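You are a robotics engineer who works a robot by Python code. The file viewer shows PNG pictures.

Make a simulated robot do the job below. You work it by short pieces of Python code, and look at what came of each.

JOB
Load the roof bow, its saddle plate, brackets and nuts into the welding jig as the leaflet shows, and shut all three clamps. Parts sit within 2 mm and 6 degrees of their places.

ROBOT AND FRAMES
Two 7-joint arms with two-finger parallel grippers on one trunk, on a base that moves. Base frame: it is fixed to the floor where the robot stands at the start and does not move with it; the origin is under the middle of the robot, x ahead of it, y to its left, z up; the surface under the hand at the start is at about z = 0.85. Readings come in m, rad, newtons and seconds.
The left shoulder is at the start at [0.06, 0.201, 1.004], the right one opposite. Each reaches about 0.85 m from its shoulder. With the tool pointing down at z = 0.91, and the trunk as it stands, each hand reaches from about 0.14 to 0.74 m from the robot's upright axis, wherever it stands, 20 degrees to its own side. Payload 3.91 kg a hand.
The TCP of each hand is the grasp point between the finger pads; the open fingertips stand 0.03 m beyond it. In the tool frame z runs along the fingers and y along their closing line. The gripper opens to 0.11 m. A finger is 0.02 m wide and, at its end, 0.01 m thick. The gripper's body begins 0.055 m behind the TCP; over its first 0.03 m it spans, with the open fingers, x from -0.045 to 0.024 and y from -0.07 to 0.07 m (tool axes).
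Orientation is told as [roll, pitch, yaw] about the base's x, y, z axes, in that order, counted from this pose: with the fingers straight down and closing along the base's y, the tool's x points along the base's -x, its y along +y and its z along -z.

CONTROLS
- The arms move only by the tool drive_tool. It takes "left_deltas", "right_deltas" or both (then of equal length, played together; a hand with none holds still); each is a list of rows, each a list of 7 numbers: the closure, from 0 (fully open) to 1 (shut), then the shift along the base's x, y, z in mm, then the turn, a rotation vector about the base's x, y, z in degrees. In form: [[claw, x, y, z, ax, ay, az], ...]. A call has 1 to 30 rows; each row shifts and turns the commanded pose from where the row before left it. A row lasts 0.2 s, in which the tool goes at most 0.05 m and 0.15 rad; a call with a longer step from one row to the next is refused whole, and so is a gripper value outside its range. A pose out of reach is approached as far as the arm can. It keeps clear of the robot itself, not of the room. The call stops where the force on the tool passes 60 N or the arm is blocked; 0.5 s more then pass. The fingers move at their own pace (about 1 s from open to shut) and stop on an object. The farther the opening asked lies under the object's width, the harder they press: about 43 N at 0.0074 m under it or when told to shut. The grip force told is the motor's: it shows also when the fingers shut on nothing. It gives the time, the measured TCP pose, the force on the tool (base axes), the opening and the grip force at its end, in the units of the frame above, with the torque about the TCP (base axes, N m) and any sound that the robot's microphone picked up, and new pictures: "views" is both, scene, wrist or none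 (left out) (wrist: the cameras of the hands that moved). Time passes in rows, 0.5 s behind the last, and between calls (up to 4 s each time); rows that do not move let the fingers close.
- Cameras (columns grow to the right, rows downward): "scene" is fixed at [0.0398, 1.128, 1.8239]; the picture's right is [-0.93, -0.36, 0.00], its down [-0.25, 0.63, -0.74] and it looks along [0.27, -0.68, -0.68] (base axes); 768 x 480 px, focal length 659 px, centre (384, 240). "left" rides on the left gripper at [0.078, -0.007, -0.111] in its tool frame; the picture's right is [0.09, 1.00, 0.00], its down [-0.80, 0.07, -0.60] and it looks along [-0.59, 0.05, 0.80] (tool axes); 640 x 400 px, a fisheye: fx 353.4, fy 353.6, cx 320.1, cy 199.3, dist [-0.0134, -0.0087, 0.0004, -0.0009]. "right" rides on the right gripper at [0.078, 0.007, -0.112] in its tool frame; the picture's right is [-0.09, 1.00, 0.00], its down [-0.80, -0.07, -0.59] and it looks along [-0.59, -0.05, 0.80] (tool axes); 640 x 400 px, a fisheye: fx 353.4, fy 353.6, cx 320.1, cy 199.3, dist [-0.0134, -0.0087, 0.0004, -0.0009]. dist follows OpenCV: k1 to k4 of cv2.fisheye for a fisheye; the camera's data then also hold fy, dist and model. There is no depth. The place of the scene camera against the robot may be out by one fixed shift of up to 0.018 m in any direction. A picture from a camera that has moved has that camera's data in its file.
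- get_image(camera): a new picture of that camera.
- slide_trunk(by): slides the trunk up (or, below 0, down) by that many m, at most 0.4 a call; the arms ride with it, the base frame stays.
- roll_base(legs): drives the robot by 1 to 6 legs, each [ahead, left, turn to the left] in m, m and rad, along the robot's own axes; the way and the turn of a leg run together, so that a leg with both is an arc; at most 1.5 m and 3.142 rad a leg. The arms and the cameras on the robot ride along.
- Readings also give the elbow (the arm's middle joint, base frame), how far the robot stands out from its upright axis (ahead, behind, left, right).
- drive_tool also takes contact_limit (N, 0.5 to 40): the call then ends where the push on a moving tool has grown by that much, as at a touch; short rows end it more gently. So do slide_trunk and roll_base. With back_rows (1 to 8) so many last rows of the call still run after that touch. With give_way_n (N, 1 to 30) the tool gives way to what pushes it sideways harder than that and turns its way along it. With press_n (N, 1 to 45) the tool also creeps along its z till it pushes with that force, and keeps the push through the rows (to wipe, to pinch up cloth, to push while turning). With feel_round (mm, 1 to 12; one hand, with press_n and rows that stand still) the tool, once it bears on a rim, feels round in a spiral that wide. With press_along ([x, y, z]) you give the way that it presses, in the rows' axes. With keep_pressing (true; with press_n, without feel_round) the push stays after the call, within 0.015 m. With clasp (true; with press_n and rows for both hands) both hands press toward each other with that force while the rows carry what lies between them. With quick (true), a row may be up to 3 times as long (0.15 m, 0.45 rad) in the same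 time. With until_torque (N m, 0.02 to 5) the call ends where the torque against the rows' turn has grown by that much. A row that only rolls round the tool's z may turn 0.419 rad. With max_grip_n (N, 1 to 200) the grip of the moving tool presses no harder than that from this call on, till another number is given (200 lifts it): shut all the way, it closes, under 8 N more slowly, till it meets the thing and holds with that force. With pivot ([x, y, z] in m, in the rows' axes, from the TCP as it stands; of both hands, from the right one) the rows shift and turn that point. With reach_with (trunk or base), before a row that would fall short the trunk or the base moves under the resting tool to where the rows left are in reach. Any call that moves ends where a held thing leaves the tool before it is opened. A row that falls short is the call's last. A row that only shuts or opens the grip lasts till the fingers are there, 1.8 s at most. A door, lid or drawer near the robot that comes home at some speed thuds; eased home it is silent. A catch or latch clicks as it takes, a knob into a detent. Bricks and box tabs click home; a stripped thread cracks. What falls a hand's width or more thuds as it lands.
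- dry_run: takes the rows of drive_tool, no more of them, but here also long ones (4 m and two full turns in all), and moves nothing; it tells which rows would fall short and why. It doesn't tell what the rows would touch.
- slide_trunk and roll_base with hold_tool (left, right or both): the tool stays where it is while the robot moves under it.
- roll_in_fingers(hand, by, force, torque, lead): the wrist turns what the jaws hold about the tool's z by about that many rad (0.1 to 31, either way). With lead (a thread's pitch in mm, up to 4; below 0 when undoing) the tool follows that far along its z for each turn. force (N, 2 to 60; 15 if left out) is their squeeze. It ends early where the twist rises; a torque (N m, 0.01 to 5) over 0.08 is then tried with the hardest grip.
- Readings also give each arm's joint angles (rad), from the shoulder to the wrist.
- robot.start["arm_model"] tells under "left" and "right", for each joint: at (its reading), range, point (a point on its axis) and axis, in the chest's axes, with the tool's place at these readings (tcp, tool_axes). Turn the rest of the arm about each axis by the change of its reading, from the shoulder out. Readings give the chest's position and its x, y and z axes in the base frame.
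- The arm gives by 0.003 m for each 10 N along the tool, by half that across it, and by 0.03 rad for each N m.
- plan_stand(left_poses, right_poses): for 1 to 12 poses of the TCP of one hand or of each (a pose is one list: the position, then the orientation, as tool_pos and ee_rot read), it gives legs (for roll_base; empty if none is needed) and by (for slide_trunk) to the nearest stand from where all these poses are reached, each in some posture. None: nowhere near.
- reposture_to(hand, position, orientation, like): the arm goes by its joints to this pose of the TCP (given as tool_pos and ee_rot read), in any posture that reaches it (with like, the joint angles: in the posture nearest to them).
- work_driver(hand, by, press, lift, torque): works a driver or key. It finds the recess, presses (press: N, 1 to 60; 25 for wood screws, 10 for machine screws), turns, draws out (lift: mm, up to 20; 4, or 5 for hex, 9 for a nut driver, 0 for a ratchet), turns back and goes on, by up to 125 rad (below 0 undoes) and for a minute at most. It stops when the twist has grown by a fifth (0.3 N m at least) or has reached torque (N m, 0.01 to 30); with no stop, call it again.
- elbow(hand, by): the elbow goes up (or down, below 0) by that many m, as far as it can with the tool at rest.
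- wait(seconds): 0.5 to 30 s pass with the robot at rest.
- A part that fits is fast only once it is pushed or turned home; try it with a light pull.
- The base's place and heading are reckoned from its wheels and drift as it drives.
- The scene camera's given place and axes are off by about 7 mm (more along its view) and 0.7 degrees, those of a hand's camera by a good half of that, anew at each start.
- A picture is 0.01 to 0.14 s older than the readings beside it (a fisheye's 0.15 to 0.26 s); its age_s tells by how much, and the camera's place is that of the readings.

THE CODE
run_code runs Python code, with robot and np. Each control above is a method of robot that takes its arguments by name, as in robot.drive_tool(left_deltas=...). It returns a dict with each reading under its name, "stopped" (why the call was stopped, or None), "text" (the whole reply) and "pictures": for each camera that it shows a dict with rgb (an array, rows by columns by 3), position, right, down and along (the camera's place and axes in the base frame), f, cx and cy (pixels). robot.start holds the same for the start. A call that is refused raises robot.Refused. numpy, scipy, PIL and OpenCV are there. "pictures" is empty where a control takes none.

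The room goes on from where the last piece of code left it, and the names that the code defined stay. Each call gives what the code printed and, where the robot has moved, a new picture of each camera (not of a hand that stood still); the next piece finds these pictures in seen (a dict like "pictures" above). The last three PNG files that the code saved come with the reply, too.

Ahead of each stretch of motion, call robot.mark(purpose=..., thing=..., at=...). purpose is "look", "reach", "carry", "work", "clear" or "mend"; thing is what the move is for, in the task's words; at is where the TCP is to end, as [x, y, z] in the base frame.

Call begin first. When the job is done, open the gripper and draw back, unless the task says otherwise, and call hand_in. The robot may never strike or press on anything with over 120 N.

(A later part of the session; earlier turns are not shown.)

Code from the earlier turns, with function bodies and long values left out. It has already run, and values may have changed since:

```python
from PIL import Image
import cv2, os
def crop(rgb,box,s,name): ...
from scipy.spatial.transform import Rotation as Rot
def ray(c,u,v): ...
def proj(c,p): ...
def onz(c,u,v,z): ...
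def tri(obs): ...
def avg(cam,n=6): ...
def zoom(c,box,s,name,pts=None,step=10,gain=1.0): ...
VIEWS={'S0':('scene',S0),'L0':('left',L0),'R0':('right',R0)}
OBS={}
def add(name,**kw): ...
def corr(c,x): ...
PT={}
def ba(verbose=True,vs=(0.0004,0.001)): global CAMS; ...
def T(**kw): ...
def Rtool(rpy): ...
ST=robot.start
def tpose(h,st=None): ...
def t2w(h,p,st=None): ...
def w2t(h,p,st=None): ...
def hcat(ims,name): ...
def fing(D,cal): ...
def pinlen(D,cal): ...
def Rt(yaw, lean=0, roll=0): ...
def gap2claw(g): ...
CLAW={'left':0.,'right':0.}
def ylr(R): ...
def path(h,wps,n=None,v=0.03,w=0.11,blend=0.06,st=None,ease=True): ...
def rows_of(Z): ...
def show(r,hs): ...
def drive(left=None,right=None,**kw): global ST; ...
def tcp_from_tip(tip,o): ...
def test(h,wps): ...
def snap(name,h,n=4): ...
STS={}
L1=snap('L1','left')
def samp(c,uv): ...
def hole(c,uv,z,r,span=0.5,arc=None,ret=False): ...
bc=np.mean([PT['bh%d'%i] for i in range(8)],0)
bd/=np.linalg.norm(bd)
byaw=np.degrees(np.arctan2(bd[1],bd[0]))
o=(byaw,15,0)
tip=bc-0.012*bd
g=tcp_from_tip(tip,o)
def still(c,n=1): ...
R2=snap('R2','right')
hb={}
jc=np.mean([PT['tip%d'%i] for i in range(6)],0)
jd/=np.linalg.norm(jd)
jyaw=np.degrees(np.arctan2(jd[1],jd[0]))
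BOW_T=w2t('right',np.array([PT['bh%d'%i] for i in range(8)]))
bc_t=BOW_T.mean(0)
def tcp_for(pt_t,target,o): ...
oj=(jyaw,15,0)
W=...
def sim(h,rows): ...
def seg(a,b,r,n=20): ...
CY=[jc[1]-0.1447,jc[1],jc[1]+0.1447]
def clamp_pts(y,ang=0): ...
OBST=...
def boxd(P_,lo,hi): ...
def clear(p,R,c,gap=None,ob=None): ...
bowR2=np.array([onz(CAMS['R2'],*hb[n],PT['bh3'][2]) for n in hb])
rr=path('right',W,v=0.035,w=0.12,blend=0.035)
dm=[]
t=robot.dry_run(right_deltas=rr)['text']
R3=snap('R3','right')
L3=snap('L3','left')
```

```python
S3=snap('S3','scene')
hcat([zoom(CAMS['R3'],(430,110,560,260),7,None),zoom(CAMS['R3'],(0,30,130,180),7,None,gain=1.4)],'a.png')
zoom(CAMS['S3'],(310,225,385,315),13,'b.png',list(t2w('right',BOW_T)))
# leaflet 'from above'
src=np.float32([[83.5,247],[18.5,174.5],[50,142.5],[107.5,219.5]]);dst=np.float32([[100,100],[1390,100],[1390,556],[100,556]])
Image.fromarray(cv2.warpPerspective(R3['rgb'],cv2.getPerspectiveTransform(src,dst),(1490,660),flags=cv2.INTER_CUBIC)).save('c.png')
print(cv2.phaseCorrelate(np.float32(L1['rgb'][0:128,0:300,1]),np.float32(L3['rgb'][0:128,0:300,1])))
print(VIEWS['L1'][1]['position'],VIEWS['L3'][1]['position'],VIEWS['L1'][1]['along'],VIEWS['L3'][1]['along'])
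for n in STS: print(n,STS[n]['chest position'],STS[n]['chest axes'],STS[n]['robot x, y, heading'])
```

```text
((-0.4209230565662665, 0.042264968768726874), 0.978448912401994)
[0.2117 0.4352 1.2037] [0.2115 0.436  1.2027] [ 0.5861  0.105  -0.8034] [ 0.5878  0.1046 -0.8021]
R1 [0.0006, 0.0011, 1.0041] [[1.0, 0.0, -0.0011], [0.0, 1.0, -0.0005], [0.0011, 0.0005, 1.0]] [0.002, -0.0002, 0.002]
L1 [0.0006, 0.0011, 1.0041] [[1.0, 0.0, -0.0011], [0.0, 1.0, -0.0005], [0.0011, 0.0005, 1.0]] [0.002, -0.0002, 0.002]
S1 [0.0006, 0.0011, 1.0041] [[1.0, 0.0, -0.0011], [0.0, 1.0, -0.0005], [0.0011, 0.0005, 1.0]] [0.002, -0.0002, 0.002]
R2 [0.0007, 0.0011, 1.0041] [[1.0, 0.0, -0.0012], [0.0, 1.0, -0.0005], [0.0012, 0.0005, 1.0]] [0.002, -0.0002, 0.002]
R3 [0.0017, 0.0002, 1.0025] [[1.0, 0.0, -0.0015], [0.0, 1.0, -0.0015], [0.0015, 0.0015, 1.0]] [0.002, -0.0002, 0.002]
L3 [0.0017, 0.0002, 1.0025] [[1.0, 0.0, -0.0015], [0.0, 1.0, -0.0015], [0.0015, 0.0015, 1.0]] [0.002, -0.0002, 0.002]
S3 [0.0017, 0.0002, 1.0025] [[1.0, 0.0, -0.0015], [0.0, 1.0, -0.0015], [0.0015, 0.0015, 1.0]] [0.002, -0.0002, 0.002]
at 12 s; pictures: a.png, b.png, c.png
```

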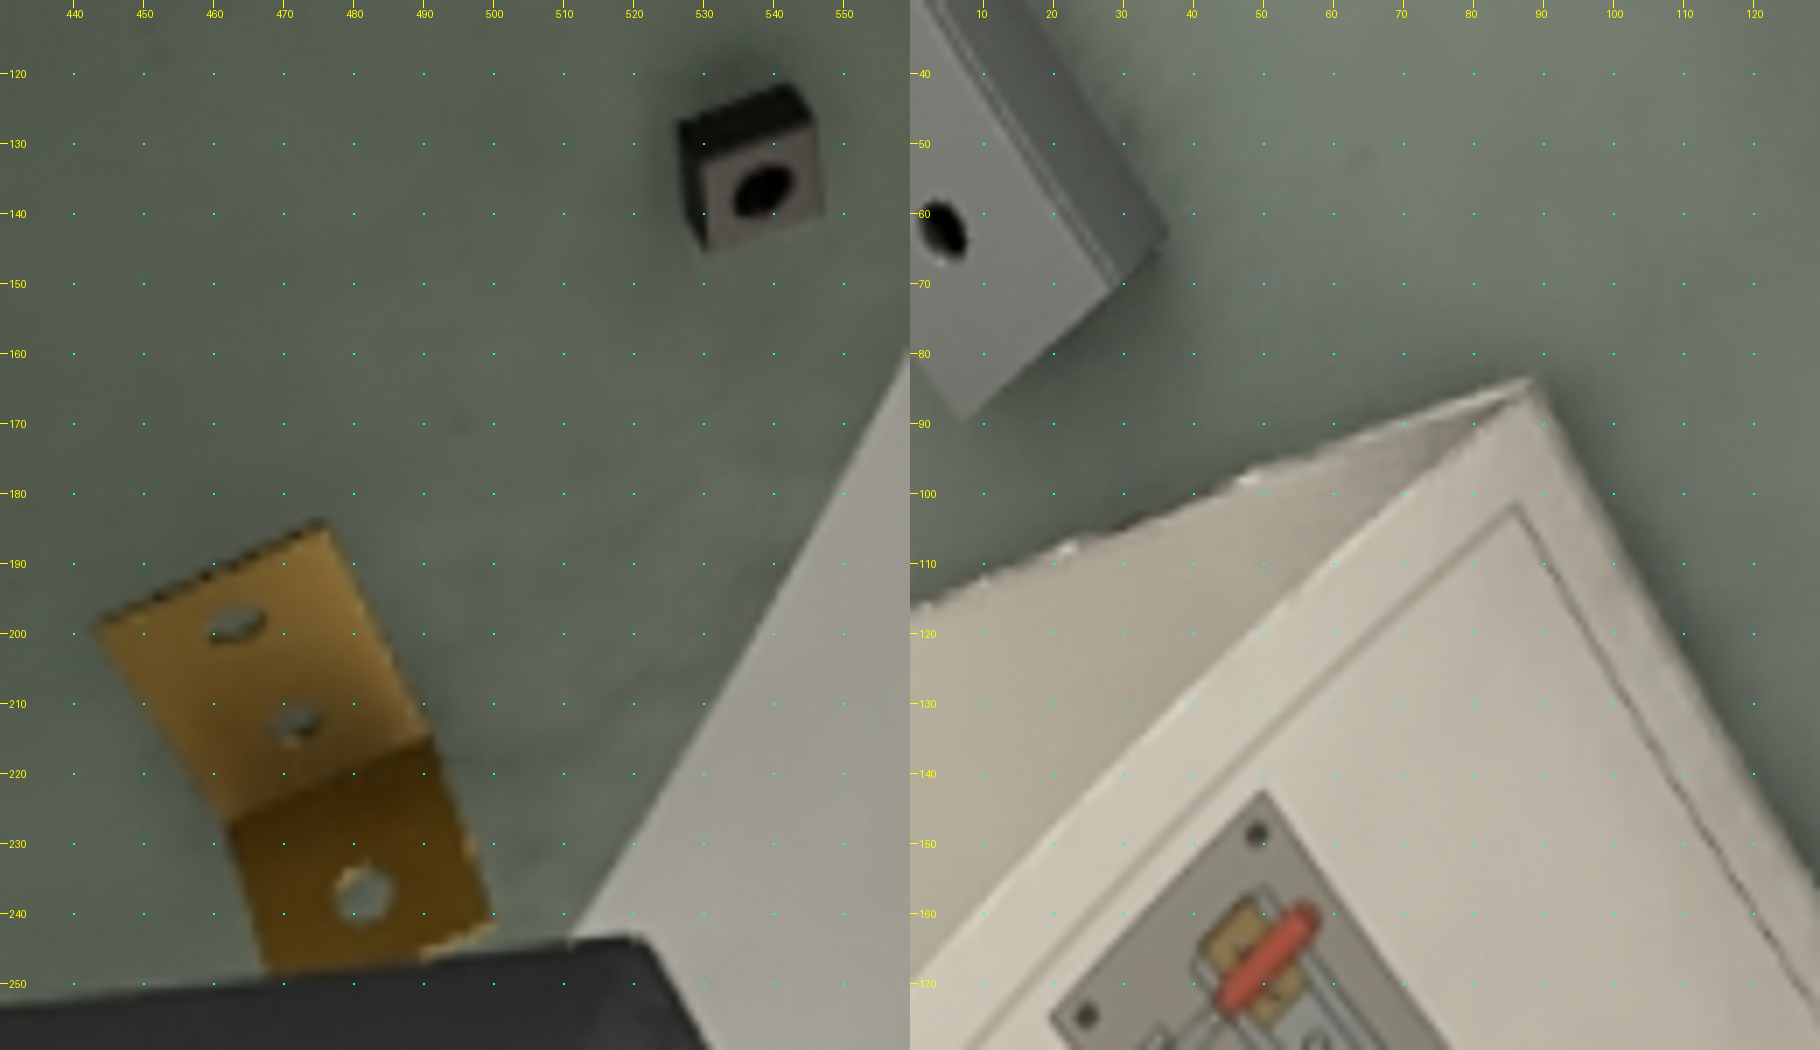

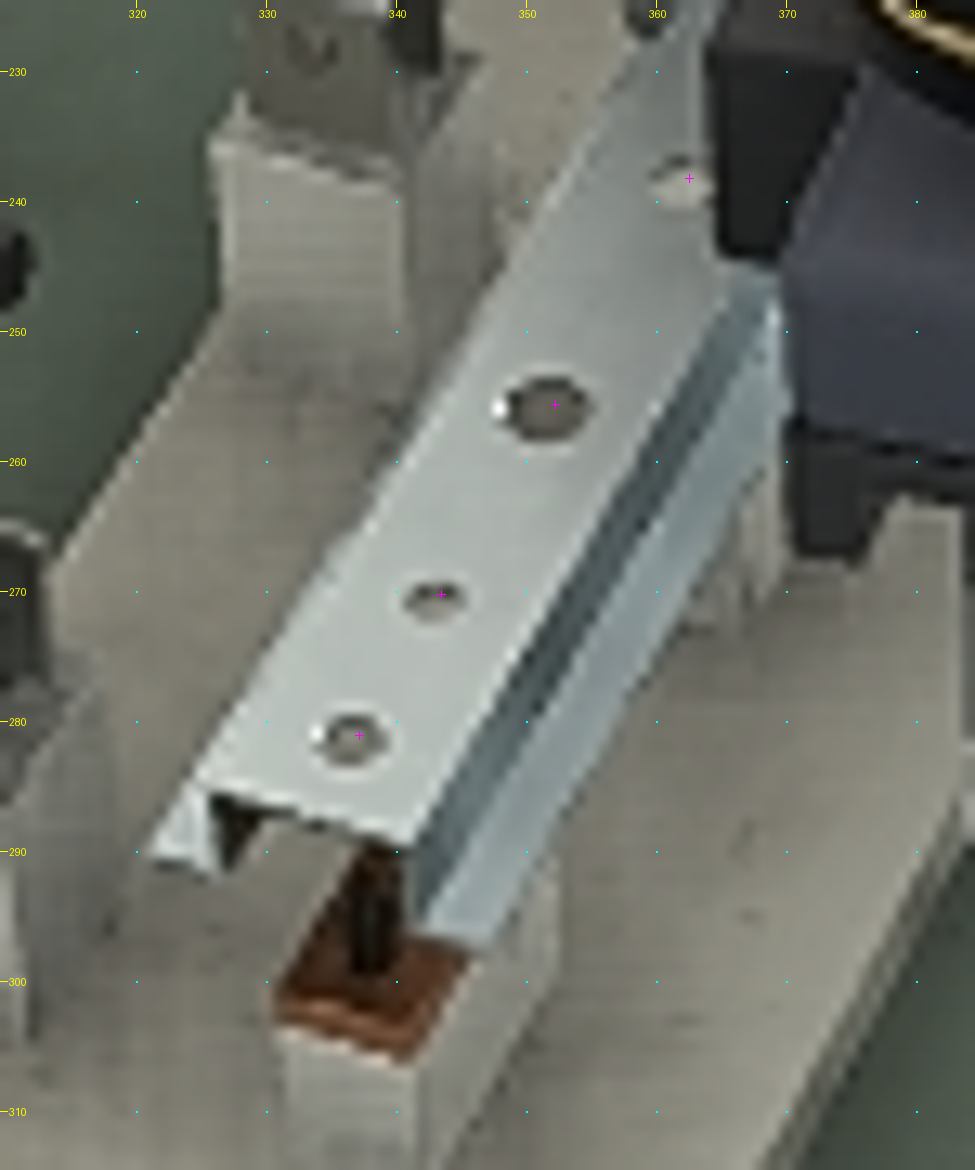

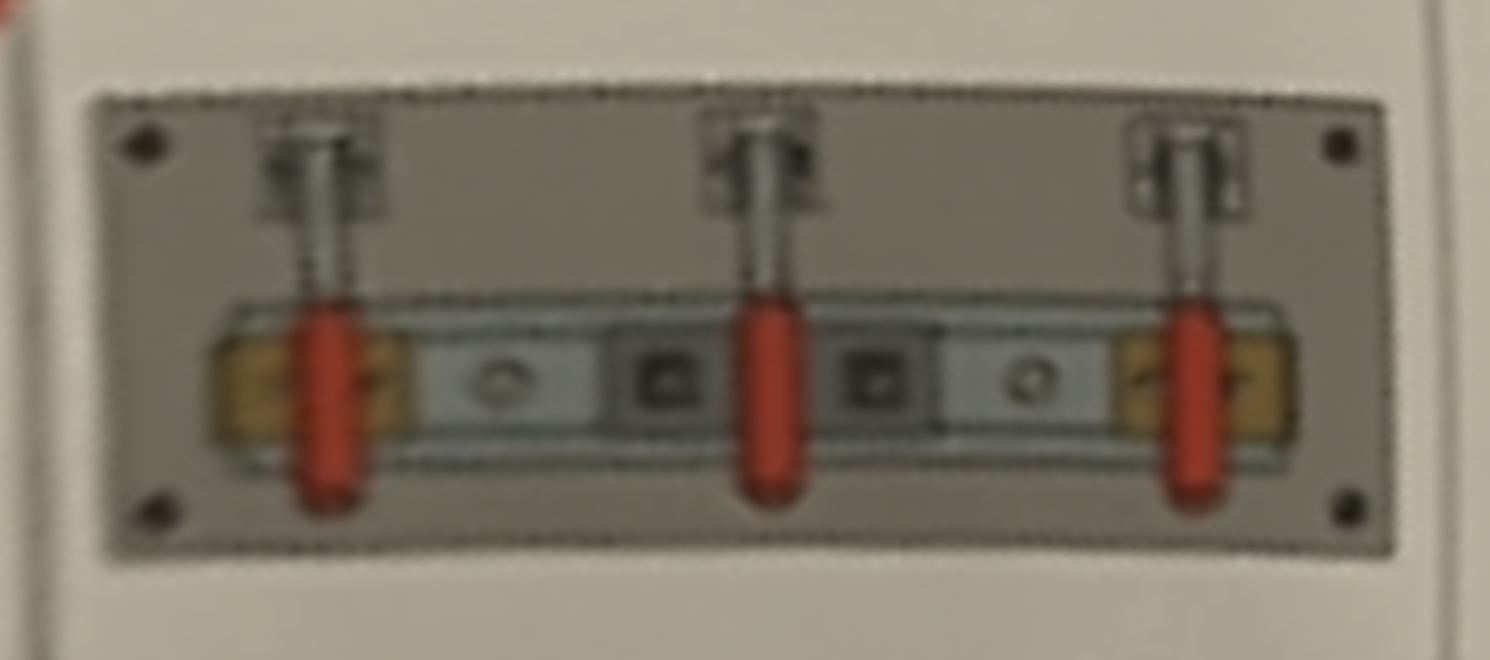

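```python
L3=CAMS['L3'];R3=CAMS['R3']
for i,uv in enumerate([(9.4,159.7),(23.1,162),(76.2,170.6),(126.5,178.2),(207.5,190.3),(235.7,194)]):
    add('tip%d'%i,L1=uv)
for n in OBS:
    if 'L1' in OBS[n]: add(n,L3=(OBS[n]['L1'][0]-0.35,OBS[n]['L1'][1]+0.04))
add('brB0',R3=(463.1,198.6));add('sadL',R3=(4.2,63))
add('brB1',R3=(471.9,212.7),L1=hole(CAMS['L1'],(262,34.5),.85,.0045))
add('nut1',R3=(538.4,136.8),S0=(445.3,300.1))
add('sadc',R3=(28.8,70.8),L0=(216.7,181))
add('pivM',R3=(163.3,168.7),R0=(530.5,160))
add('postM',R3=(200,132),R0=(522.5,140),L0=(239,89.5))
for i,uv,rad in [(2,(31.3,181),.0067),(4,(114,195.5),.0047),(5,(159,202.3),.0067),(6,(198.7,208.5),.004),(7,(228.5,212.8),.0047)]:
    add('hv%d'%i,L3=hole(L3,uv,.95,rad))
add('hv2',R3=hole(R3,(282,9),.95,.0067,arc=(0,180),span=.3))
add('hv3',R3=hole(R3,(302.5,139.7),.95,.0047,span=.3),L3=(63,186.7))
add('hv4',R3=hole(R3,(318.4,238.3),.95,.0047,span=.3),S3=(362,238.4))
add('hv5',S3=(351.5,256));add('hv6',S3=(342.8,270.7));add('hv7',S3=(336.4,281.4))
ba(['hv','tip','piv','post','brB','nut','sad'],vs=(0.0008,0.004))
HV=np.array([PT['hv%d'%i] for i in range(2,8)]); print(HV-t2w('right',BOW_T)[2:])
```

```text
hole [262.07  34.65] [0.2811 0.3882 0.85  ] dia 8.9 rms 0.20
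  hole [ 31.59 181.91] [0.4342 0.1396 0.95  ] dia 10.9 rms 0.96
  hole [114.3  195.61] [0.4318 0.2628 0.95  ] dia 7.9 rms 0.46
  hole [159.14 202.28] [0.4305 0.3152 0.95  ] dia 13.0 rms 0.18
  hole [198.85 208.61] [0.4303 0.3571 0.95  ] dia 7.1 rms 0.38
  hole [228.48 212.83] [0.4297 0.3866 0.95  ] dia 8.6 rms 0.27
  hole [282.59   9.55] [0.4302 0.1428 0.95  ] dia 13.7 rms 0.09
  hole [302.36 139.62] [0.43   0.1956 0.95  ] dia 9.7 rms 0.15
  hole [318.57 238.37] [0.4295 0.2656 0.95  ] dia 9.5 rms 0.41
scene [  3.2  -5.1 -18.9  -6.4  -6.5   8.1] sd [3.5 3.2 3.9 2.3 2.5 2.7]
left [-0.5  1.  -2.  -0.4  1.7 -4.3] sd [0.6 0.6 1.  3.1 2.7 2.7]
right [ 5.3 -0.9  3.6  5.3  2.1 -1.8] sd [0.6 0.6 1.  3.3 2.8 2.7]
tip0 [0.4293 0.068  0.9198] [0.9 0.7 1. ] {'S0': (0.0, -0.0), 'L0': (-0.1, 0.1), 'R0': (0.5, 0.2), 'L1': (-0.3, -0.2), 'L3': (-0.2, -0.1)}
tip1 [0.4295 0.098  0.9199] [0.8 0.7 1. ] {'S0': (0.0, 0.2), 'L0': (-0.6, -0.0), 'R0': (0.2, 0.2), 'L1': (0.0, -0.1), 'L3': (0.1, -0.0)}
tip2 [0.4296 0.1925 0.92  ] [0.9 0.7 1. ] {'S0': (0.0, -0.0), 'L0': (-0.3, 0.2), 'R0': (-0.1, -0.0), 'L1': (0.4, -0.2), 'L3': (0.4, -0.1)}
tip3 [0.4297 0.2625 0.9199] [0.9 0.7 1. ] {'S0': (-0.0, 0.0), 'L0': (-0.1, 0.0), 'R0': (0.0, -0.1), 'L1': (0.1, -0.0), 'L3': (0.0, 0.1)}
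tip4 [0.4295 0.357  0.9199] [1.  0.7 1. ] {'S0': (-0.1, -0.0), 'L0': (0.2, 0.2), 'R0': (-0.3, -0.6), 'L1': (-0.0, -0.1), 'L3': (-0.1, 0.0)}
tip5 [0.4293 0.3869 0.9199] [1.  0.8 1. ] {'S0': (0.0, 0.0), 'L0': (0.3, -0.1), 'R0': (-0.1, -0.3), 'L1': (-0.1, 0.2), 'L3': (-0.1, 0.3)}
sadR [0.6691 0.0815 0.8617] [1.6 1.1 1.7] {'S0': (0.2, 0.2), 'R0': (-0.0, 0.2)}
nut2 [ 0.7123 -0.1205  0.8563] [1.8 1.3 1.8] {'L0': (0.2, -0.1), 'R0': (-0.0, 0.0), 'S1': (0.0, -0.3)}
brB0 [0.2972 0.3633 0.8501] [1.  0.9 1.8] {'L1': (0.0, 0.2), 'S0': (0.0, 0.1), 'L3': (-0.0, 0.0), 'R3': (0.1, -0.1)}
sadL [0.6568 0.1498 0.8614] [1.5 1.  1.5] {'R1': (0.1, 0.0), 'L0': (0.0, 0.2), 'R3': (0.0, -0.1)}
brB1 [0.2809 0.3884 0.8498] [1.1 0.9 2. ] {'R3': (-0.0, 0.0), 'L1': (-0.0, -0.0)}
nut1 [0.2471 0.2792 0.8575] [1.1 1.1 1.6] {'R3': (-0.0, 0.0), 'S0': (0.0, -0.0)}
sadc [0.635  0.1658 0.8606] [1.7 1.  1.9] {'R3': (-0.1, -0.0), 'L0': (0.1, -0.2)}
pivM [0.5057 0.217  0.9326] [3.3 3.9 4.7] {'R3': (0.0, 0.0), 'R0': (-0.0, 0.0)}
postM [0.4867 0.2105 0.9148] [1.  0.7 1.2] {'R3': (0.1, -0.2), 'R0': (0.5, 0.1), 'L0': (-0.0, 0.2)}
hv2 [0.4309 0.1402 0.9507] [0.9 0.7 1.2] {'L3': (-0.2, -0.9), 'R3': (-0.1, 0.1)}
hv4 [0.4307 0.2619 0.9495] [0.9 0.8 1.1] {'L3': (-0.1, -0.5), 'R3': (-0.1, 0.1), 'S3': (-0.1, 0.1)}
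hv5 [0.4309 0.314  0.9486] [1.6 1.2 1.9] {'L3': (0.0, -0.0), 'S3': (-0.0, -0.0)}
hv6 [0.4307 0.3562 0.9487] [1.5 1.  1.7] {'L3': (0.0, -0.1), 'S3': (-0.1, -0.2)}
hv7 [0.4305 0.3859 0.9485] [1.4 0.9 1.6] {'L3': (0.0, -0.0), 'S3': (-0.0, -0.1)}
hv3 [0.4309 0.1923 0.9504] [0.9 0.8 1. ] {'R3': (0.0, -0.0), 'L3': (0.0, 0.1)}
[[-0.0001  0.0001  0.0001]
 [ 0.0004 -0.0004 -0.0001]
 [ 0.0007 -0.0003 -0.0008]
 [ 0.0012 -0.0007 -0.0016]
 [ 0.0012 -0.0006 -0.0014]
 [ 0.0013 -0.0008 -0.0015]]
at 12 s; pictures: none, as the robot has not moved
```

```python
rr=[[1,-0.6,0.25,-5,0.15,0,0],[1,-0.6,0.1,-5,0.15,0,0]]+[[1,0,0,-5,0,0,0]]*3+[[1,0,0,-3,0,0,0]]*6+[[1,0,0,-2,0,0,0]]*3
r=drive(right=rr,contact_limit=9)
print(r['text'][:400])
print(t2w('right',BOW_T))
R4=snap('R4','right');L4=snap('L4','left')
zoom(L4,(0,90,320,280),5.5,'b.png',[PT['tip%d'%i]*[1,1,0]+[0,0,.9037] for i in range(6)],step=10)
```

```text
stopped: stopped in row 14 (right hand): the force on the tool changed by as much as was asked; the commanded pose now lies on the row's line, as far along as the tool got t 15.6
right [0.4301, 0.2074, 0.9218] [90.01 15.24  0.06] F [-3.2, 0.7, -3.5] T [-0.06, 0.05, -0.16] gap 0.032 42.6 q [-0.693, 0.993, 0.173, 1.269, -0.248, 0.962, -0.628] elb [0.2775, -0.0967, 1.2391]
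right joints allow a turn about the tool's z of [4.363, -2.793]
stopped in row 14 (right hand) the force on the tool changed by as much as was asked; the commanded pose now lies on the row's line, as far along as the tool got
t: 15.6
left_tool_pos: [0.2899, 0.4502, 1.0926]
left_ee_rot: [0.0, -0.002, 0.087]
left_force: [0.6, -0.4, -0.4]
left_torque: [-0.03, 0.0, 0.0]
left_finger_gap: 0.0259
left_grip_force: 0.0
left_joint angles: [0.182, -0.15, -0.286, 1.628, -0.354, 1.494, -0.384]
left_elbow: [0.0113, 0.3043, 1.3239]
right_tool_pos: [0.4301, 0.2074, 0.9218]
right_ee_rot: [0.001, -0.266, 1.571]
right_force: [-3.2, 0.7, 
[[0.4299 0.0688 0.9042]
 [0.43   0.0987 0.9044]
 [0.4299 0.1407 0.9046]
 [0.4296 0.1934 0.9049]
 [0.4294 0.2629 0.9052]
 [0.4293 0.3154 0.9055]
 [0.4293 0.3574 0.9057]
 [0.4291 0.3873 0.9058]]
at 16 s; pictures: scene, right, b.png
```

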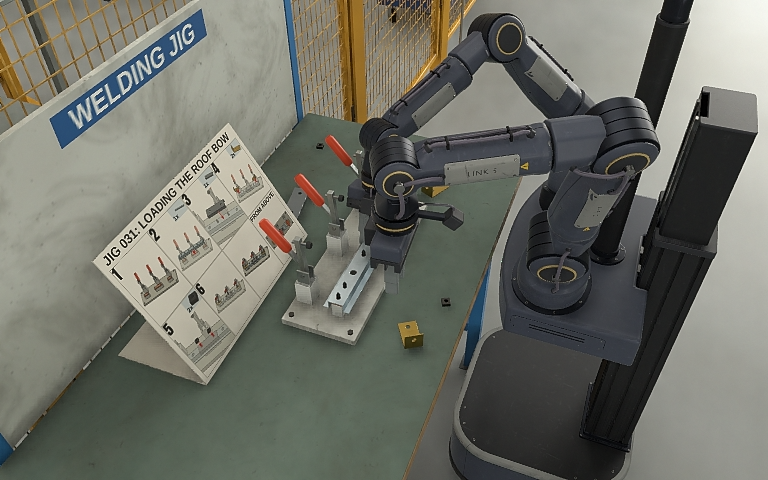

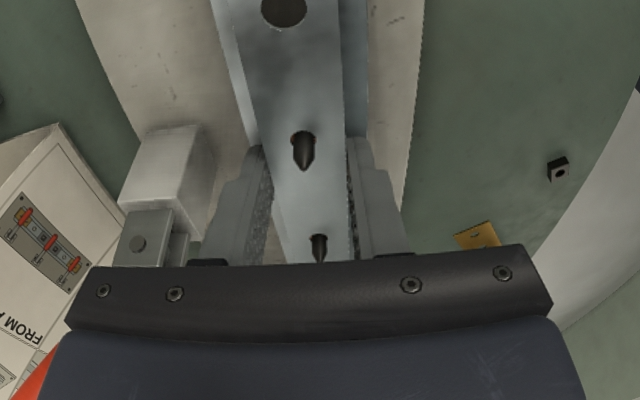

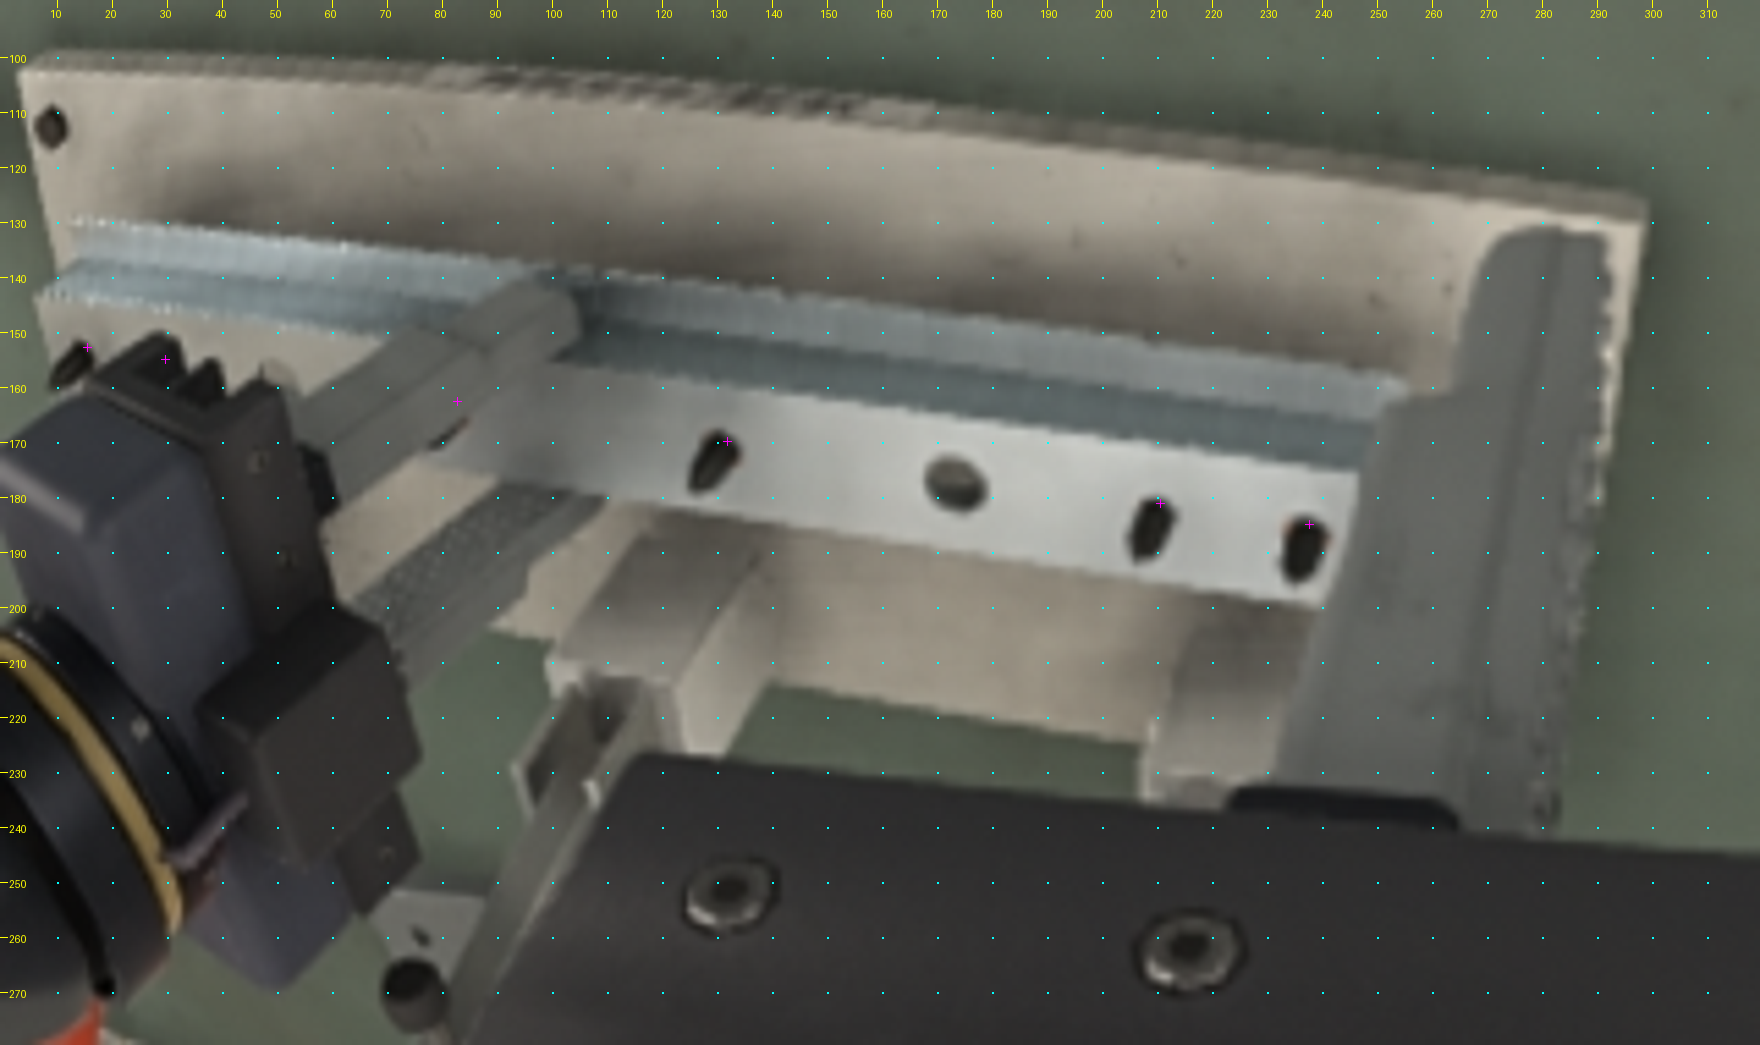

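```python
zoom(CAMS['R4'],(260,110,360,270),7,'a.png',[PT['tip2'],PT['tip3']])
p,R=tpose('right')
robot.mark(purpose='clear',thing='roof bow',at=(p-R[:,2]*0.035+[-0.01,0,0.13]).tolist())
c=gap2claw(0.052); CLAW['right']=c
rr=still(c,1)+path('right',[(p-R[:,2]*0.025,None,c),(p-R[:,2]*0.04+[-0.008,0,0],None,c)],n=4)
r=drive(right=rr)
r=robot.slide_trunk(by=0.13,hold_tool='left'); ST={**ST,**r}; show(r,['left','right']); print(r['chest position'],r['trunk travel left (down, up)'])
R5=snap('R5','right');L5=snap('L5','left')
zoom(R5,(0,0,640,280),2.7,'b.png',list(PT.values()),step=20)
zoom(L5,(0,90,320,280),5.5,'c.png',[PT['tip%d'%i] for i in range(6)],step=10)
```

```text
stopped: None t 17.4
right [0.4203, 0.197, 0.9611] [89.9  15.24  0.06] F [-0.1, 0.4, 0.3] T [0.0, -0.02, 0.0] gap 0.0518 0.0 q [-0.7, 0.911, 0.185, 1.283, -0.236, 1.03, -0.623] elb [0.2658, -0.1144, 1.2598]
right joints allow a turn about the tool's z of [4.363, -2.793]
stopped: None t 19.9
left [0.2889, 0.4499, 1.0918] [ 4.98 -0.   -0.06] F [0.8, -0.7, 0.8] T [-0.03, 0.02, -0.02] gap 0.0259 0.0 q [0.309, -0.024, -0.342, 1.92, -0.328, 1.047, -0.429] elb [0.0509, 0.3142, 1.4526]
right [0.4224, 0.1976, 1.091] [89.9  15.13  0.17] F [-0.6, 0.1, -0.8] T [0.0, 0.01, 0.01] gap 0.0518 0.1 q [-0.7, 0.913, 0.183, 1.279, -0.236, 1.033, -0.623] elb [0.2682, -0.1075, 1.3866]
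[0.0009, 0.0022, 1.1342] [-0.579, 0.011]
at 20 s; pictures: scene, right, a.png, b.png, c.png
```

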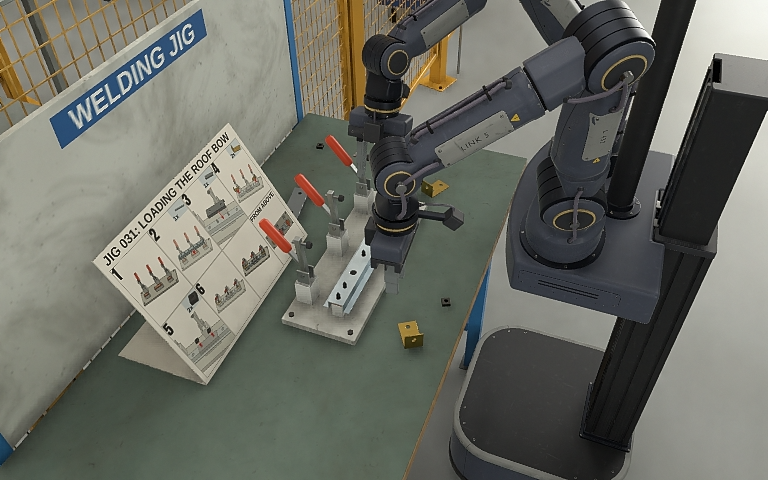

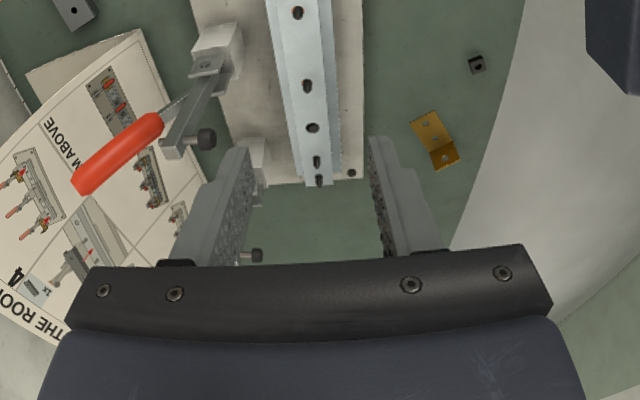

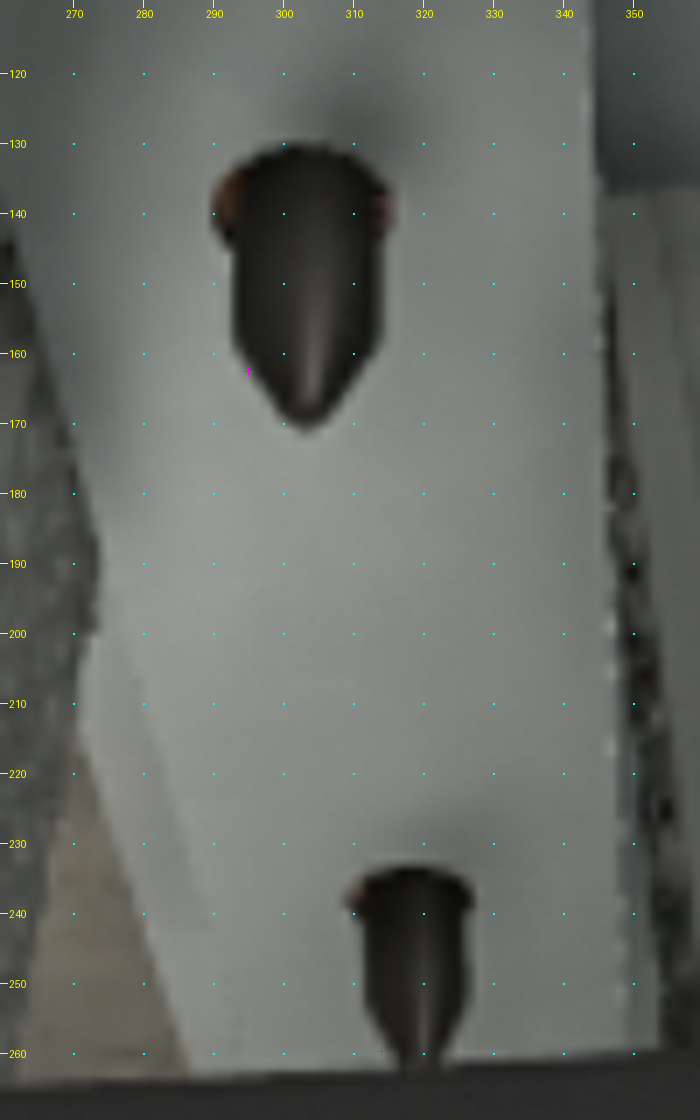

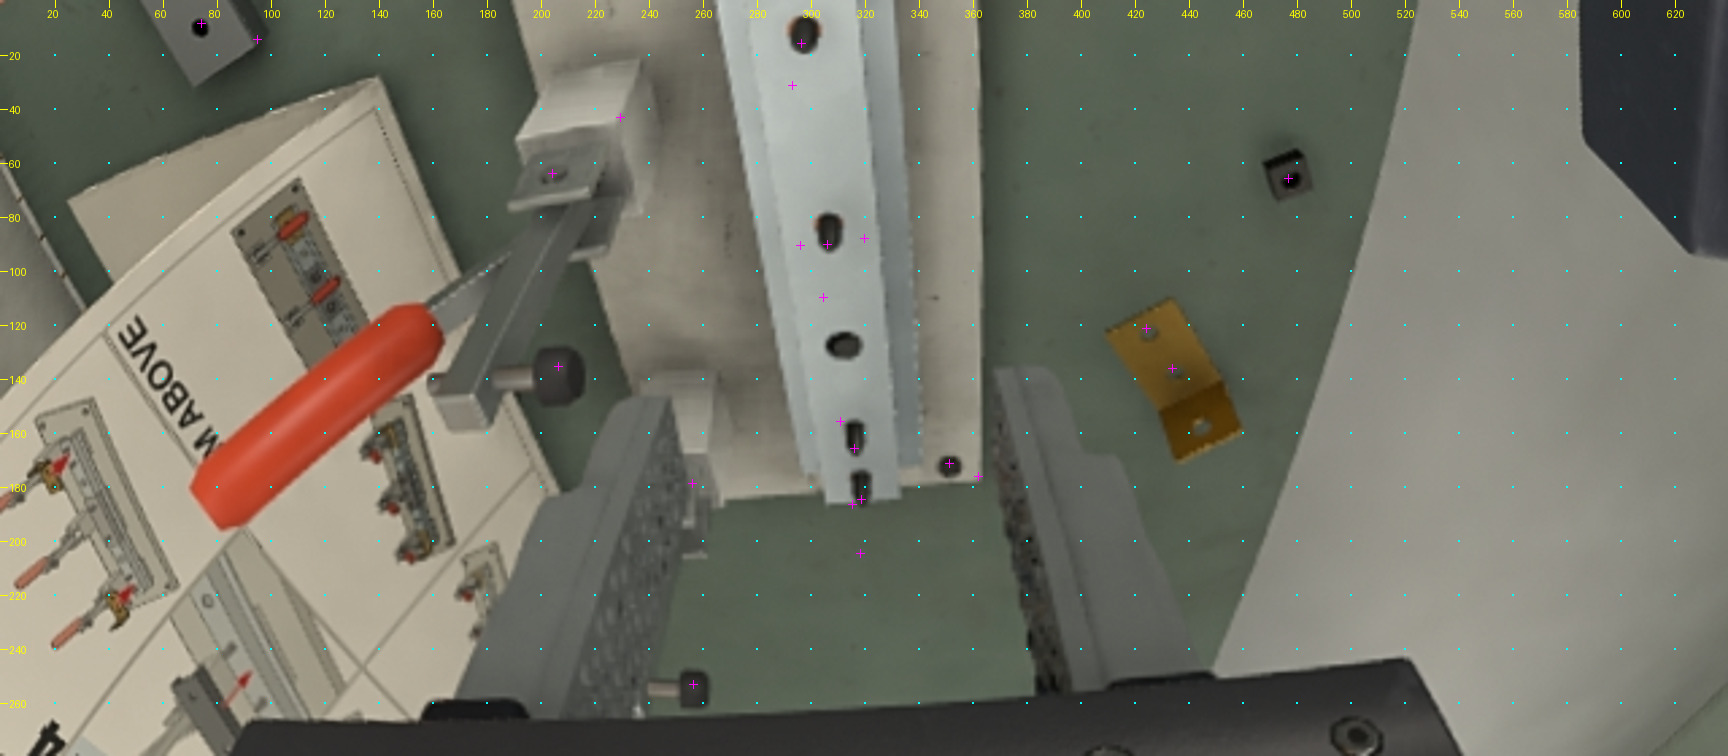

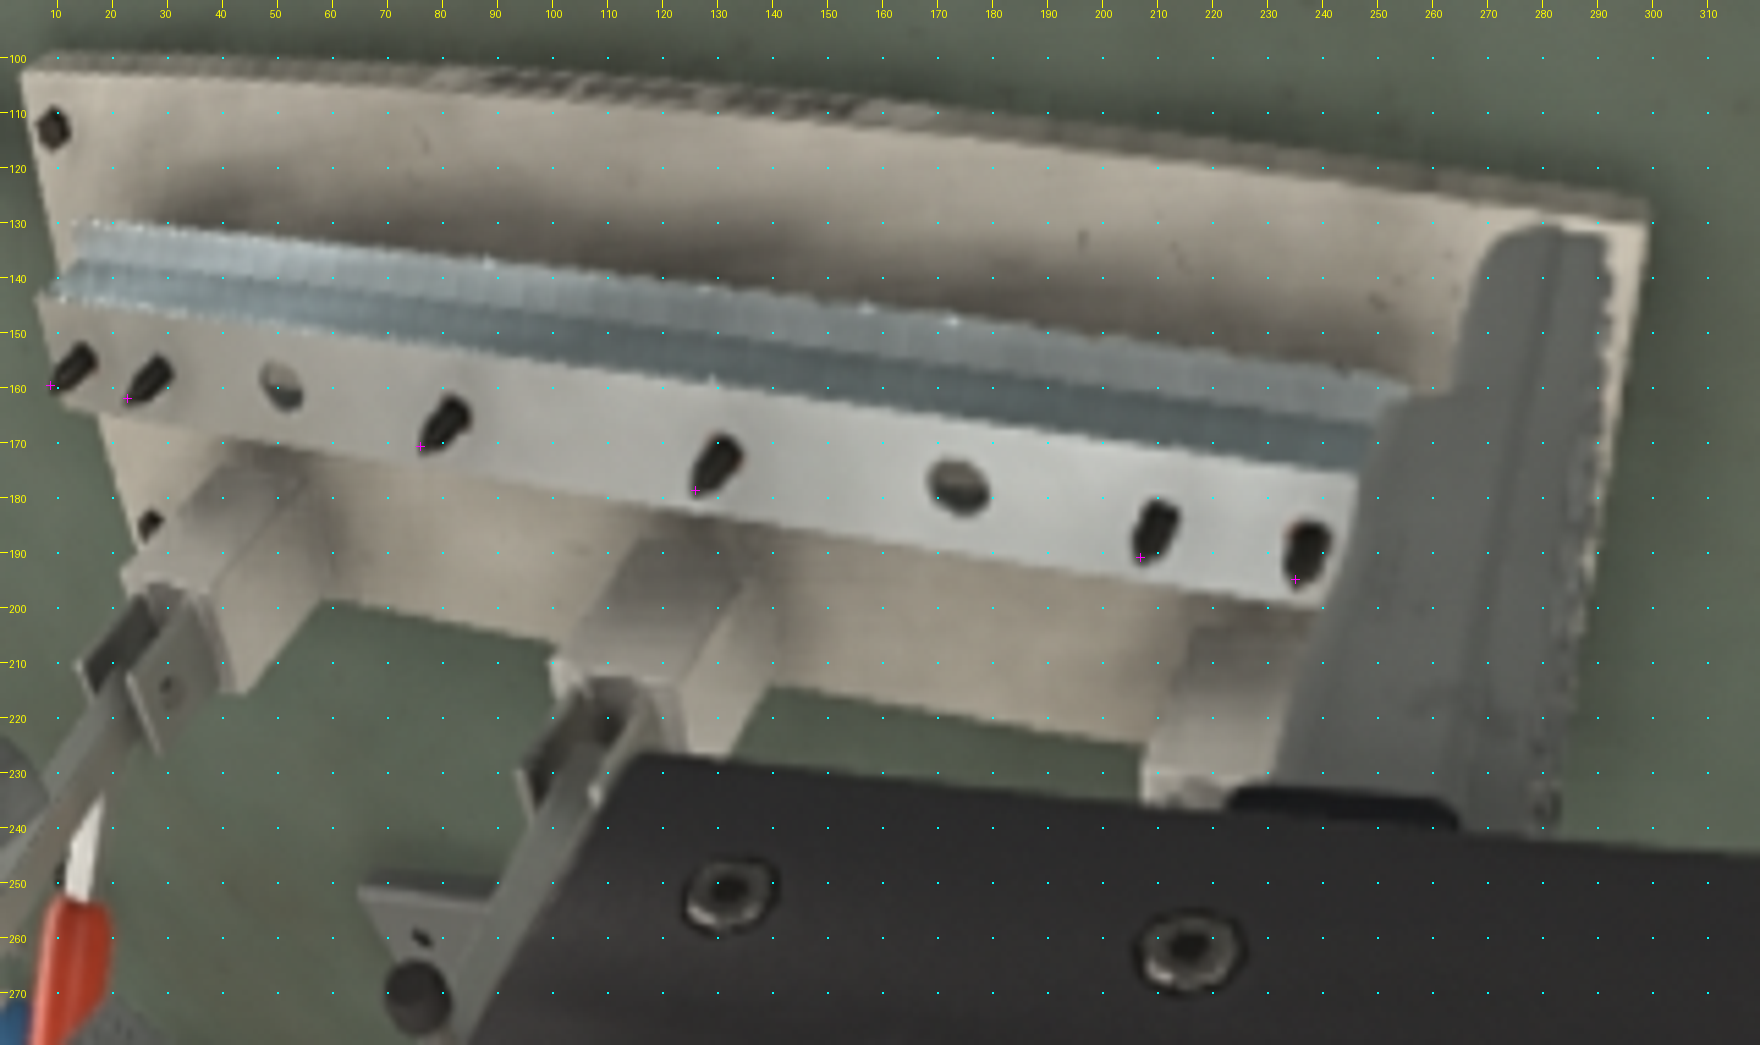

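```python
R5=CAMS['R5'];L5=CAMS['L5']
add('tip2',R4=(303,168.3));add('tip3',R5=(306.5,91));add('tip4',R5=(316.3,167));add('tip5',R5=(318.7,186))
add('boltNL',R5=(351.2,172.6));add('footM',R5=(206.3,138.5));add('footL',R5=(256.6,254.7));add('pivM',R5=(204.5,64.5))
add('sadL',R5=hole(R5,(73.5,9.5),.8614,.0043));add('nut1',R5=hole(R5,(477.5,66.5),.8575,.004,span=.4))
add('brB0',R5=hole(R5,(425.2,123),.850,.0044))
add('sb5',R5=hole(R5,(312,127.5),.905,.0067),L5=hole(L5,(173.7,178),.905,.0067))
for n in OBS:
    if 'L1' in OBS[n] and n.startswith(('tip','bolt')): add(n,L5=(OBS[n]['L1'][0]+0.0,OBS[n]['L1'][1]+0.5))
print(cv2.phaseCorrelate(np.float32(L1['rgb'][0:128,0:300,1]),np.float32(L5['rgb'][0:128,0:300,1])))
ba(['tip','piv','brB','nut','sad','sb','brA','foot'],vs=(0.0008,0.004))
# arm model
AM=robot.start['arm_model']
def fk(h,q,st=None):
    st=st or ST; m=AM[h]; Rm=np.eye(3);t=np.zeros(3);pts=[]
    for a,pt,q0,qi in zip(m['axis'],m['point'],m['at'],q):
        pts.append(Rm@pt+t); Rj=Rot.from_rotvec(np.array(a)*(qi-q0)).as_matrix(); t=t+Rm@(pt-Rj@pt);Rm=Rm@Rj
    pts.append(Rm@m['tcp']+t)
    return np.array(pts)+st['chest position'],Rm@np.array(m['tool_axes']).T
def forearm(h,p,R):
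    sh=np.array(ST['chest position'])+AM[h]['point'][1]; w=p-0.205*R[:,2]; d=np.linalg.norm(w-sh); u=(w-sh)/d
    a=(.338**2-.312**2+d*d)/(2*d); hh=np.sqrt(max(.338**2-a*a,0)); up=np.array([0,0,1])-u*u[2];up/=np.linalg.norm(up)
    e=sh+a*u+hh*up*0.93; L=np.linspace(e,w,30)
    return d,(np.linalg.norm(L[:,None]-OBST[None,:,:3],axis=2)-OBST[:,3]).min()-0.04
sc_=(PT['sadR']+PT['sadL'])/2; sd_=PT['sadL']-PT['sadR'];sd_[2]=0;sd_/=np.linalg.norm(sd_);syaw=np.degrees(np.arctan2(sd_[1],sd_[0]));print(sc_,syaw)
for lean,off in [(10,.025),(12,.02),(15,.014)]:
    os_=(syaw,lean,0); tip=sc_-off*sd_; tip[2]=0.8525; g=tcp_from_tip(tip,os_)
    oj=(90,lean,0)
    print(lean,g,forearm('left',g,Rt(*os_)),clear(g,Rt(*os_),.5),[round(clear(tcp_from_tip([.4295,.2274-off,z],oj),Rt(*oj),.5),4) for z in (.897,.91,.92,.93,.94,.96)])
os_=(syaw,10,0); tip=sc_-.026*sd_; tip[2]=0.89; pre=tcp_from_tip(tip,os_)
WL=[([.43,.20,1.09],(70,5,0),None),([.56,.14,1.085],(95,10,0),gap2claw(.06)),([pre[0],pre[1]+.01,1.03],os_,None),(pre,os_,None)]
ll=path('left',WL,v=0.035,w=0.12,blend=0.04);print(len(ll))
WR=[([.38,-.16,1.06],(125,0,0),gap2claw(.026))]
rr=path('right',WR,v=0.035);rr+=still(rr[-1][0],len(ll)-len(rr))
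for (p,R,c),(p2,_,_) in zip(sim('left',ll),sim('right',rr)): print(p,ylr(R).round(0),round(clear(p,R,c),3),np.round(forearm('left',p,R),3),np.linalg.norm(p-p2).round(3))
print(robot.dry_run(left_deltas=ll+[[ll[-1][0],0,0,-38,0,0,0]],right_deltas=rr+still(rr[-1][0]))['text'])
```

```text
hole [73.65  9.94] [0.6581 0.1514 0.8614] dia 7.9 rms 0.16
  hole [477.9   66.46] [0.2452 0.2804 0.8575] dia 7.9 rms 0.39
  hole [425.24 122.76] [0.2954 0.3659 0.85  ] dia 7.8 rms 0.25
  hole [312.18 127.6 ] [0.4295 0.3176 0.905 ] dia 13.2 rms 0.21
  hole [173.83 178.16] [0.4307 0.315  0.905 ] dia 13.1 rms 0.19
((-0.005237815929746148, 0.5705990337428659), 0.9476428433259328)
scene [  3.5  -6.9 -20.   -7.4  -6.4   7.8] sd [3.4 3.2 3.8 2.3 2.4 2.6]
left [-0.5  1.2 -3.  -0.5  1.6 -3.8] sd [0.6 0.6 1.  2.9 2.5 2.5]
right [ 5.2 -1.1  3.2  4.5  2.4 -1.3] sd [0.6 0.6 0.9 2.8 2.6 2.4]
tip0 [0.4289 0.0683 0.9206] [0.7 0.7 0.9] {'S0': (-0.0, -0.0), 'L0': (-0.0, 0.2), 'R0': (0.6, 0.2), 'L1': (-0.2, -0.2), 'L3': (-0.1, -0.1), 'L5': (-0.2, -0.2)}
tip1 [0.429  0.0982 0.9207] [0.7 0.7 0.9] {'S0': (0.0, 0.2), 'L0': (-0.7, -0.0), 'R0': (0.2, 0.3), 'L1': (0.1, -0.1), 'L3': (0.1, -0.0), 'L5': (0.0, -0.1)}
tip2 [0.429  0.1927 0.9209] [0.7 0.6 0.9] {'S0': (0.1, -0.1), 'L0': (-0.4, 0.1), 'R0': (-0.0, -0.0), 'L1': (0.4, -0.2), 'L3': (0.4, -0.1), 'R4': (-0.1, -0.1), 'L5': (0.2, -0.2)}
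tip3 [0.4292 0.2626 0.9207] [0.7 0.6 0.9] {'S0': (-0.0, 0.0), 'L0': (-0.2, -0.0), 'R0': (-0.1, -0.2), 'L1': (0.1, -0.1), 'L3': (0.0, 0.0), 'R5': (-0.2, 0.5), 'L5': (-0.1, -0.0)}
tip4 [0.4291 0.3571 0.9207] [0.8 0.7 0.9] {'S0': (-0.1, -0.0), 'L0': (0.1, 0.2), 'R0': (-0.4, -0.6), 'L1': (-0.0, -0.1), 'L3': (-0.1, 0.0), 'R5': (0.1, 0.2), 'L5': (-0.0, 0.0)}
tip5 [0.4289 0.387  0.9206] [0.9 0.7 0.9] {'S0': (-0.0, 0.0), 'L0': (0.3, -0.1), 'R0': (-0.2, -0.4), 'L1': (-0.1, 0.2), 'L3': (-0.1, 0.3), 'R5': (0.3, -0.1), 'L5': (0.0, 0.3)}
sadR [0.6687 0.0819 0.8623] [1.5 1.1 1.6] {'S0': (0.2, 0.2), 'R0': (-0.0, 0.2)}
brA_top1 [ 0.4077 -0.0409  0.8853] [0.8 0.7 1. ] {'S0': (-0.0, 0.2), 'L0': (-0.1, -0.1), 'R0': (0.1, -0.5), 'R1': (-0.1, 0.2)}
footM [0.4881 0.2276 1.0123] [0.7 0.7 0.9] {'S0': (0.3, -0.3), 'L0': (0.1, 0.1), 'R0': (0.2, 0.2), 'L1': (0.1, 0.0), 'L3': (0.1, 0.2), 'R5': (0.1, -0.5)}
footR [0.4895 0.0813 1.0098] [2.1 3.5 3.9] {'S0': (-0.2, -0.1), 'L0': (-0.0, -0.1)}
footL [0.4883 0.3723 1.0121] [0.9 0.8 1. ] {'S0': (-0.1, 0.0), 'L0': (-0.0, -0.1), 'R5': (-0.0, 0.1)}
nut2 [ 0.7118 -0.1201  0.8568] [1.7 1.3 1.7] {'L0': (0.2, -0.1), 'R0': (-0.0, 0.0), 'S1': (0.0, -0.3)}
brB0 [0.2963 0.3637 0.8517] [0.9 0.7 1.2] {'L1': (0.1, 0.1), 'S0': (0.1, -0.0), 'L3': (-0.0, -0.0), 'R3': (0.1, -0.0), 'R5': (-0.2, -0.0)}
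brA1 [ 0.3838 -0.0507  0.8518] [0.8 0.8 1.2] {'R1': (0.0, 0.0), 'R0': (-0.0, -0.0), 'R2': (-0.0, -0.0)}
sadL [0.6559 0.1503 0.8626] [1.4 0.9 1.4] {'R1': (0.2, -0.0), 'L0': (0.1, 0.2), 'R3': (0.0, -0.1), 'R5': (-0.1, -0.1)}
brA0 [ 0.3711 -0.0777  0.8517] [0.8 0.8 1.3] {'R2': (0.0, -0.0), 'R0': (0.0, 0.1)}
brB1 [0.2801 0.3887 0.8515] [0.9 0.8 1.4] {'R3': (-0.1, 0.0), 'L1': (-0.0, -0.1)}
nut1 [0.2462 0.2794 0.8586] [0.9 0.8 1.2] {'R3': (0.1, -0.1), 'S0': (0.2, -0.0), 'R5': (-0.2, 0.1)}
sadc [0.634  0.1662 0.862 ] [1.6 0.9 1.7] {'R3': (-0.1, -0.0), 'L0': (0.1, -0.2)}
pivM [0.504  0.2156 0.9352] [1.  1.1 1.5] {'R3': (0.0, 0.0), 'R0': (-0.1, 0.0), 'R5': (-0.0, 0.0)}
sb5 [0.4292 0.315  0.9071] [0.8 0.7 1.1] {'R5': (-0.1, 0.1), 'L5': (-0.0, -0.1)}
[0.6623 0.1161 0.8624] 100.54796994114787
10 [0.6678 0.0864 0.882 ] (np.float64(0.6353905143008782), np.float64(0.02673747335753871)) 0.02628647340879011 [np.float64(0.0125), np.float64(0.0114), np.float64(0.0101), np.float64(0.0126), np.float64(0.0146), np.float64(0.0189)]
12 [0.6671 0.0903 0.8818] (np.float64(0.636780038219087), np.float64(0.02513768077505909)) 0.026430627561402638 [np.float64(0.011), np.float64(0.0098), np.float64(0.0083), np.float64(0.0111), np.float64(0.0133), np.float64(0.0164)]
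15 [0.6663 0.0947 0.8815] (np.float64(0.6395233762862499), np.float64(0.02237118236093394)) 0.026711401111205374 [np.float64(0.0101), np.float64(0.0088), np.float64(0.0071), np.float64(0.0102), np.float64(0.0127), np.float64(0.014)]
23
[0.2937 0.4414 1.0917] [ 7.  0. -0.] 0.185 [0.371 0.307] 0.285
[0.3034 0.4243 1.0916] [12.  1. -0.] 0.171 [0.366 0.299] 0.284
[0.3179 0.3986 1.0914] [18.  1. -0.] 0.152 [0.359 0.289] 0.283
[0.3323 0.373  1.0912] [25.  2. -0.] 0.137 [0.355 0.281] 0.284
[0.3468 0.3473 1.0911] [32.  2. -0.] 0.126 [0.353 0.276] 0.286
[0.3613 0.3217 1.0909] [38.  3. -0.] 0.122 [0.354 0.273] 0.29
[0.3758 0.2961 1.0907] [45.  3. -0.] 0.106 [0.358 0.268] 0.295
[0.3902 0.2704 1.0905] [52.  4. -0.] 0.085 [0.365 0.259] 0.301
[0.4048 0.2448 1.0903] [58.  4. -0.] 0.067 [0.375 0.252] 0.308
[0.4206 0.2201 1.0901] [65.  5. -0.] 0.055 [0.389 0.247] 0.318
[0.4415 0.1989 1.0895] [71.  5. -0.] 0.05 [0.409 0.244] 0.333
[0.4692 0.1824 1.0885] [77.  7. -0.] 0.051 [0.436 0.24 ] 0.344
[0.4997 0.1679 1.0873] [83.  8. -0.] 0.055 [0.468 0.225] 0.35
[0.5304 0.1537 1.0854] [89.  9. -0.] 0.052 [0.501 0.212] 0.349
[0.5606 0.1402 1.0802] [94. 10. -0.] 0.044 [0.534 0.2  ] 0.351
[0.5897 0.1278 1.0692] [96. 10. -0.] 0.027 [0.562 0.188] 0.356
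[0.6182 0.116  1.0552] [98. 10. -0.] 0.009 [0.59  0.178] 0.365
[0.6444 0.1049 1.0391] [99. 10.  0.] 0.013 [0.615 0.166] 0.375
[0.6617 0.0966 1.017 ] [100.  10.  -0.] 0.029 [0.63  0.144] 0.383
[0.6673 0.0918 0.9869] [101.  10.   0.] 0.016 [0.634 0.116] 0.389
[0.668  0.0885 0.9534] [101.  10.   0.] 0.013 [0.633 0.088] 0.395
[0.668  0.0864 0.9309] [101.  10.   0.] 0.014 [0.634 0.069] 0.4
[0.668  0.0854 0.9195] [101.  10.   0.] 0.015 [0.634 0.059] 0.404
every row is in reach
at 20 s; pictures: scene
```

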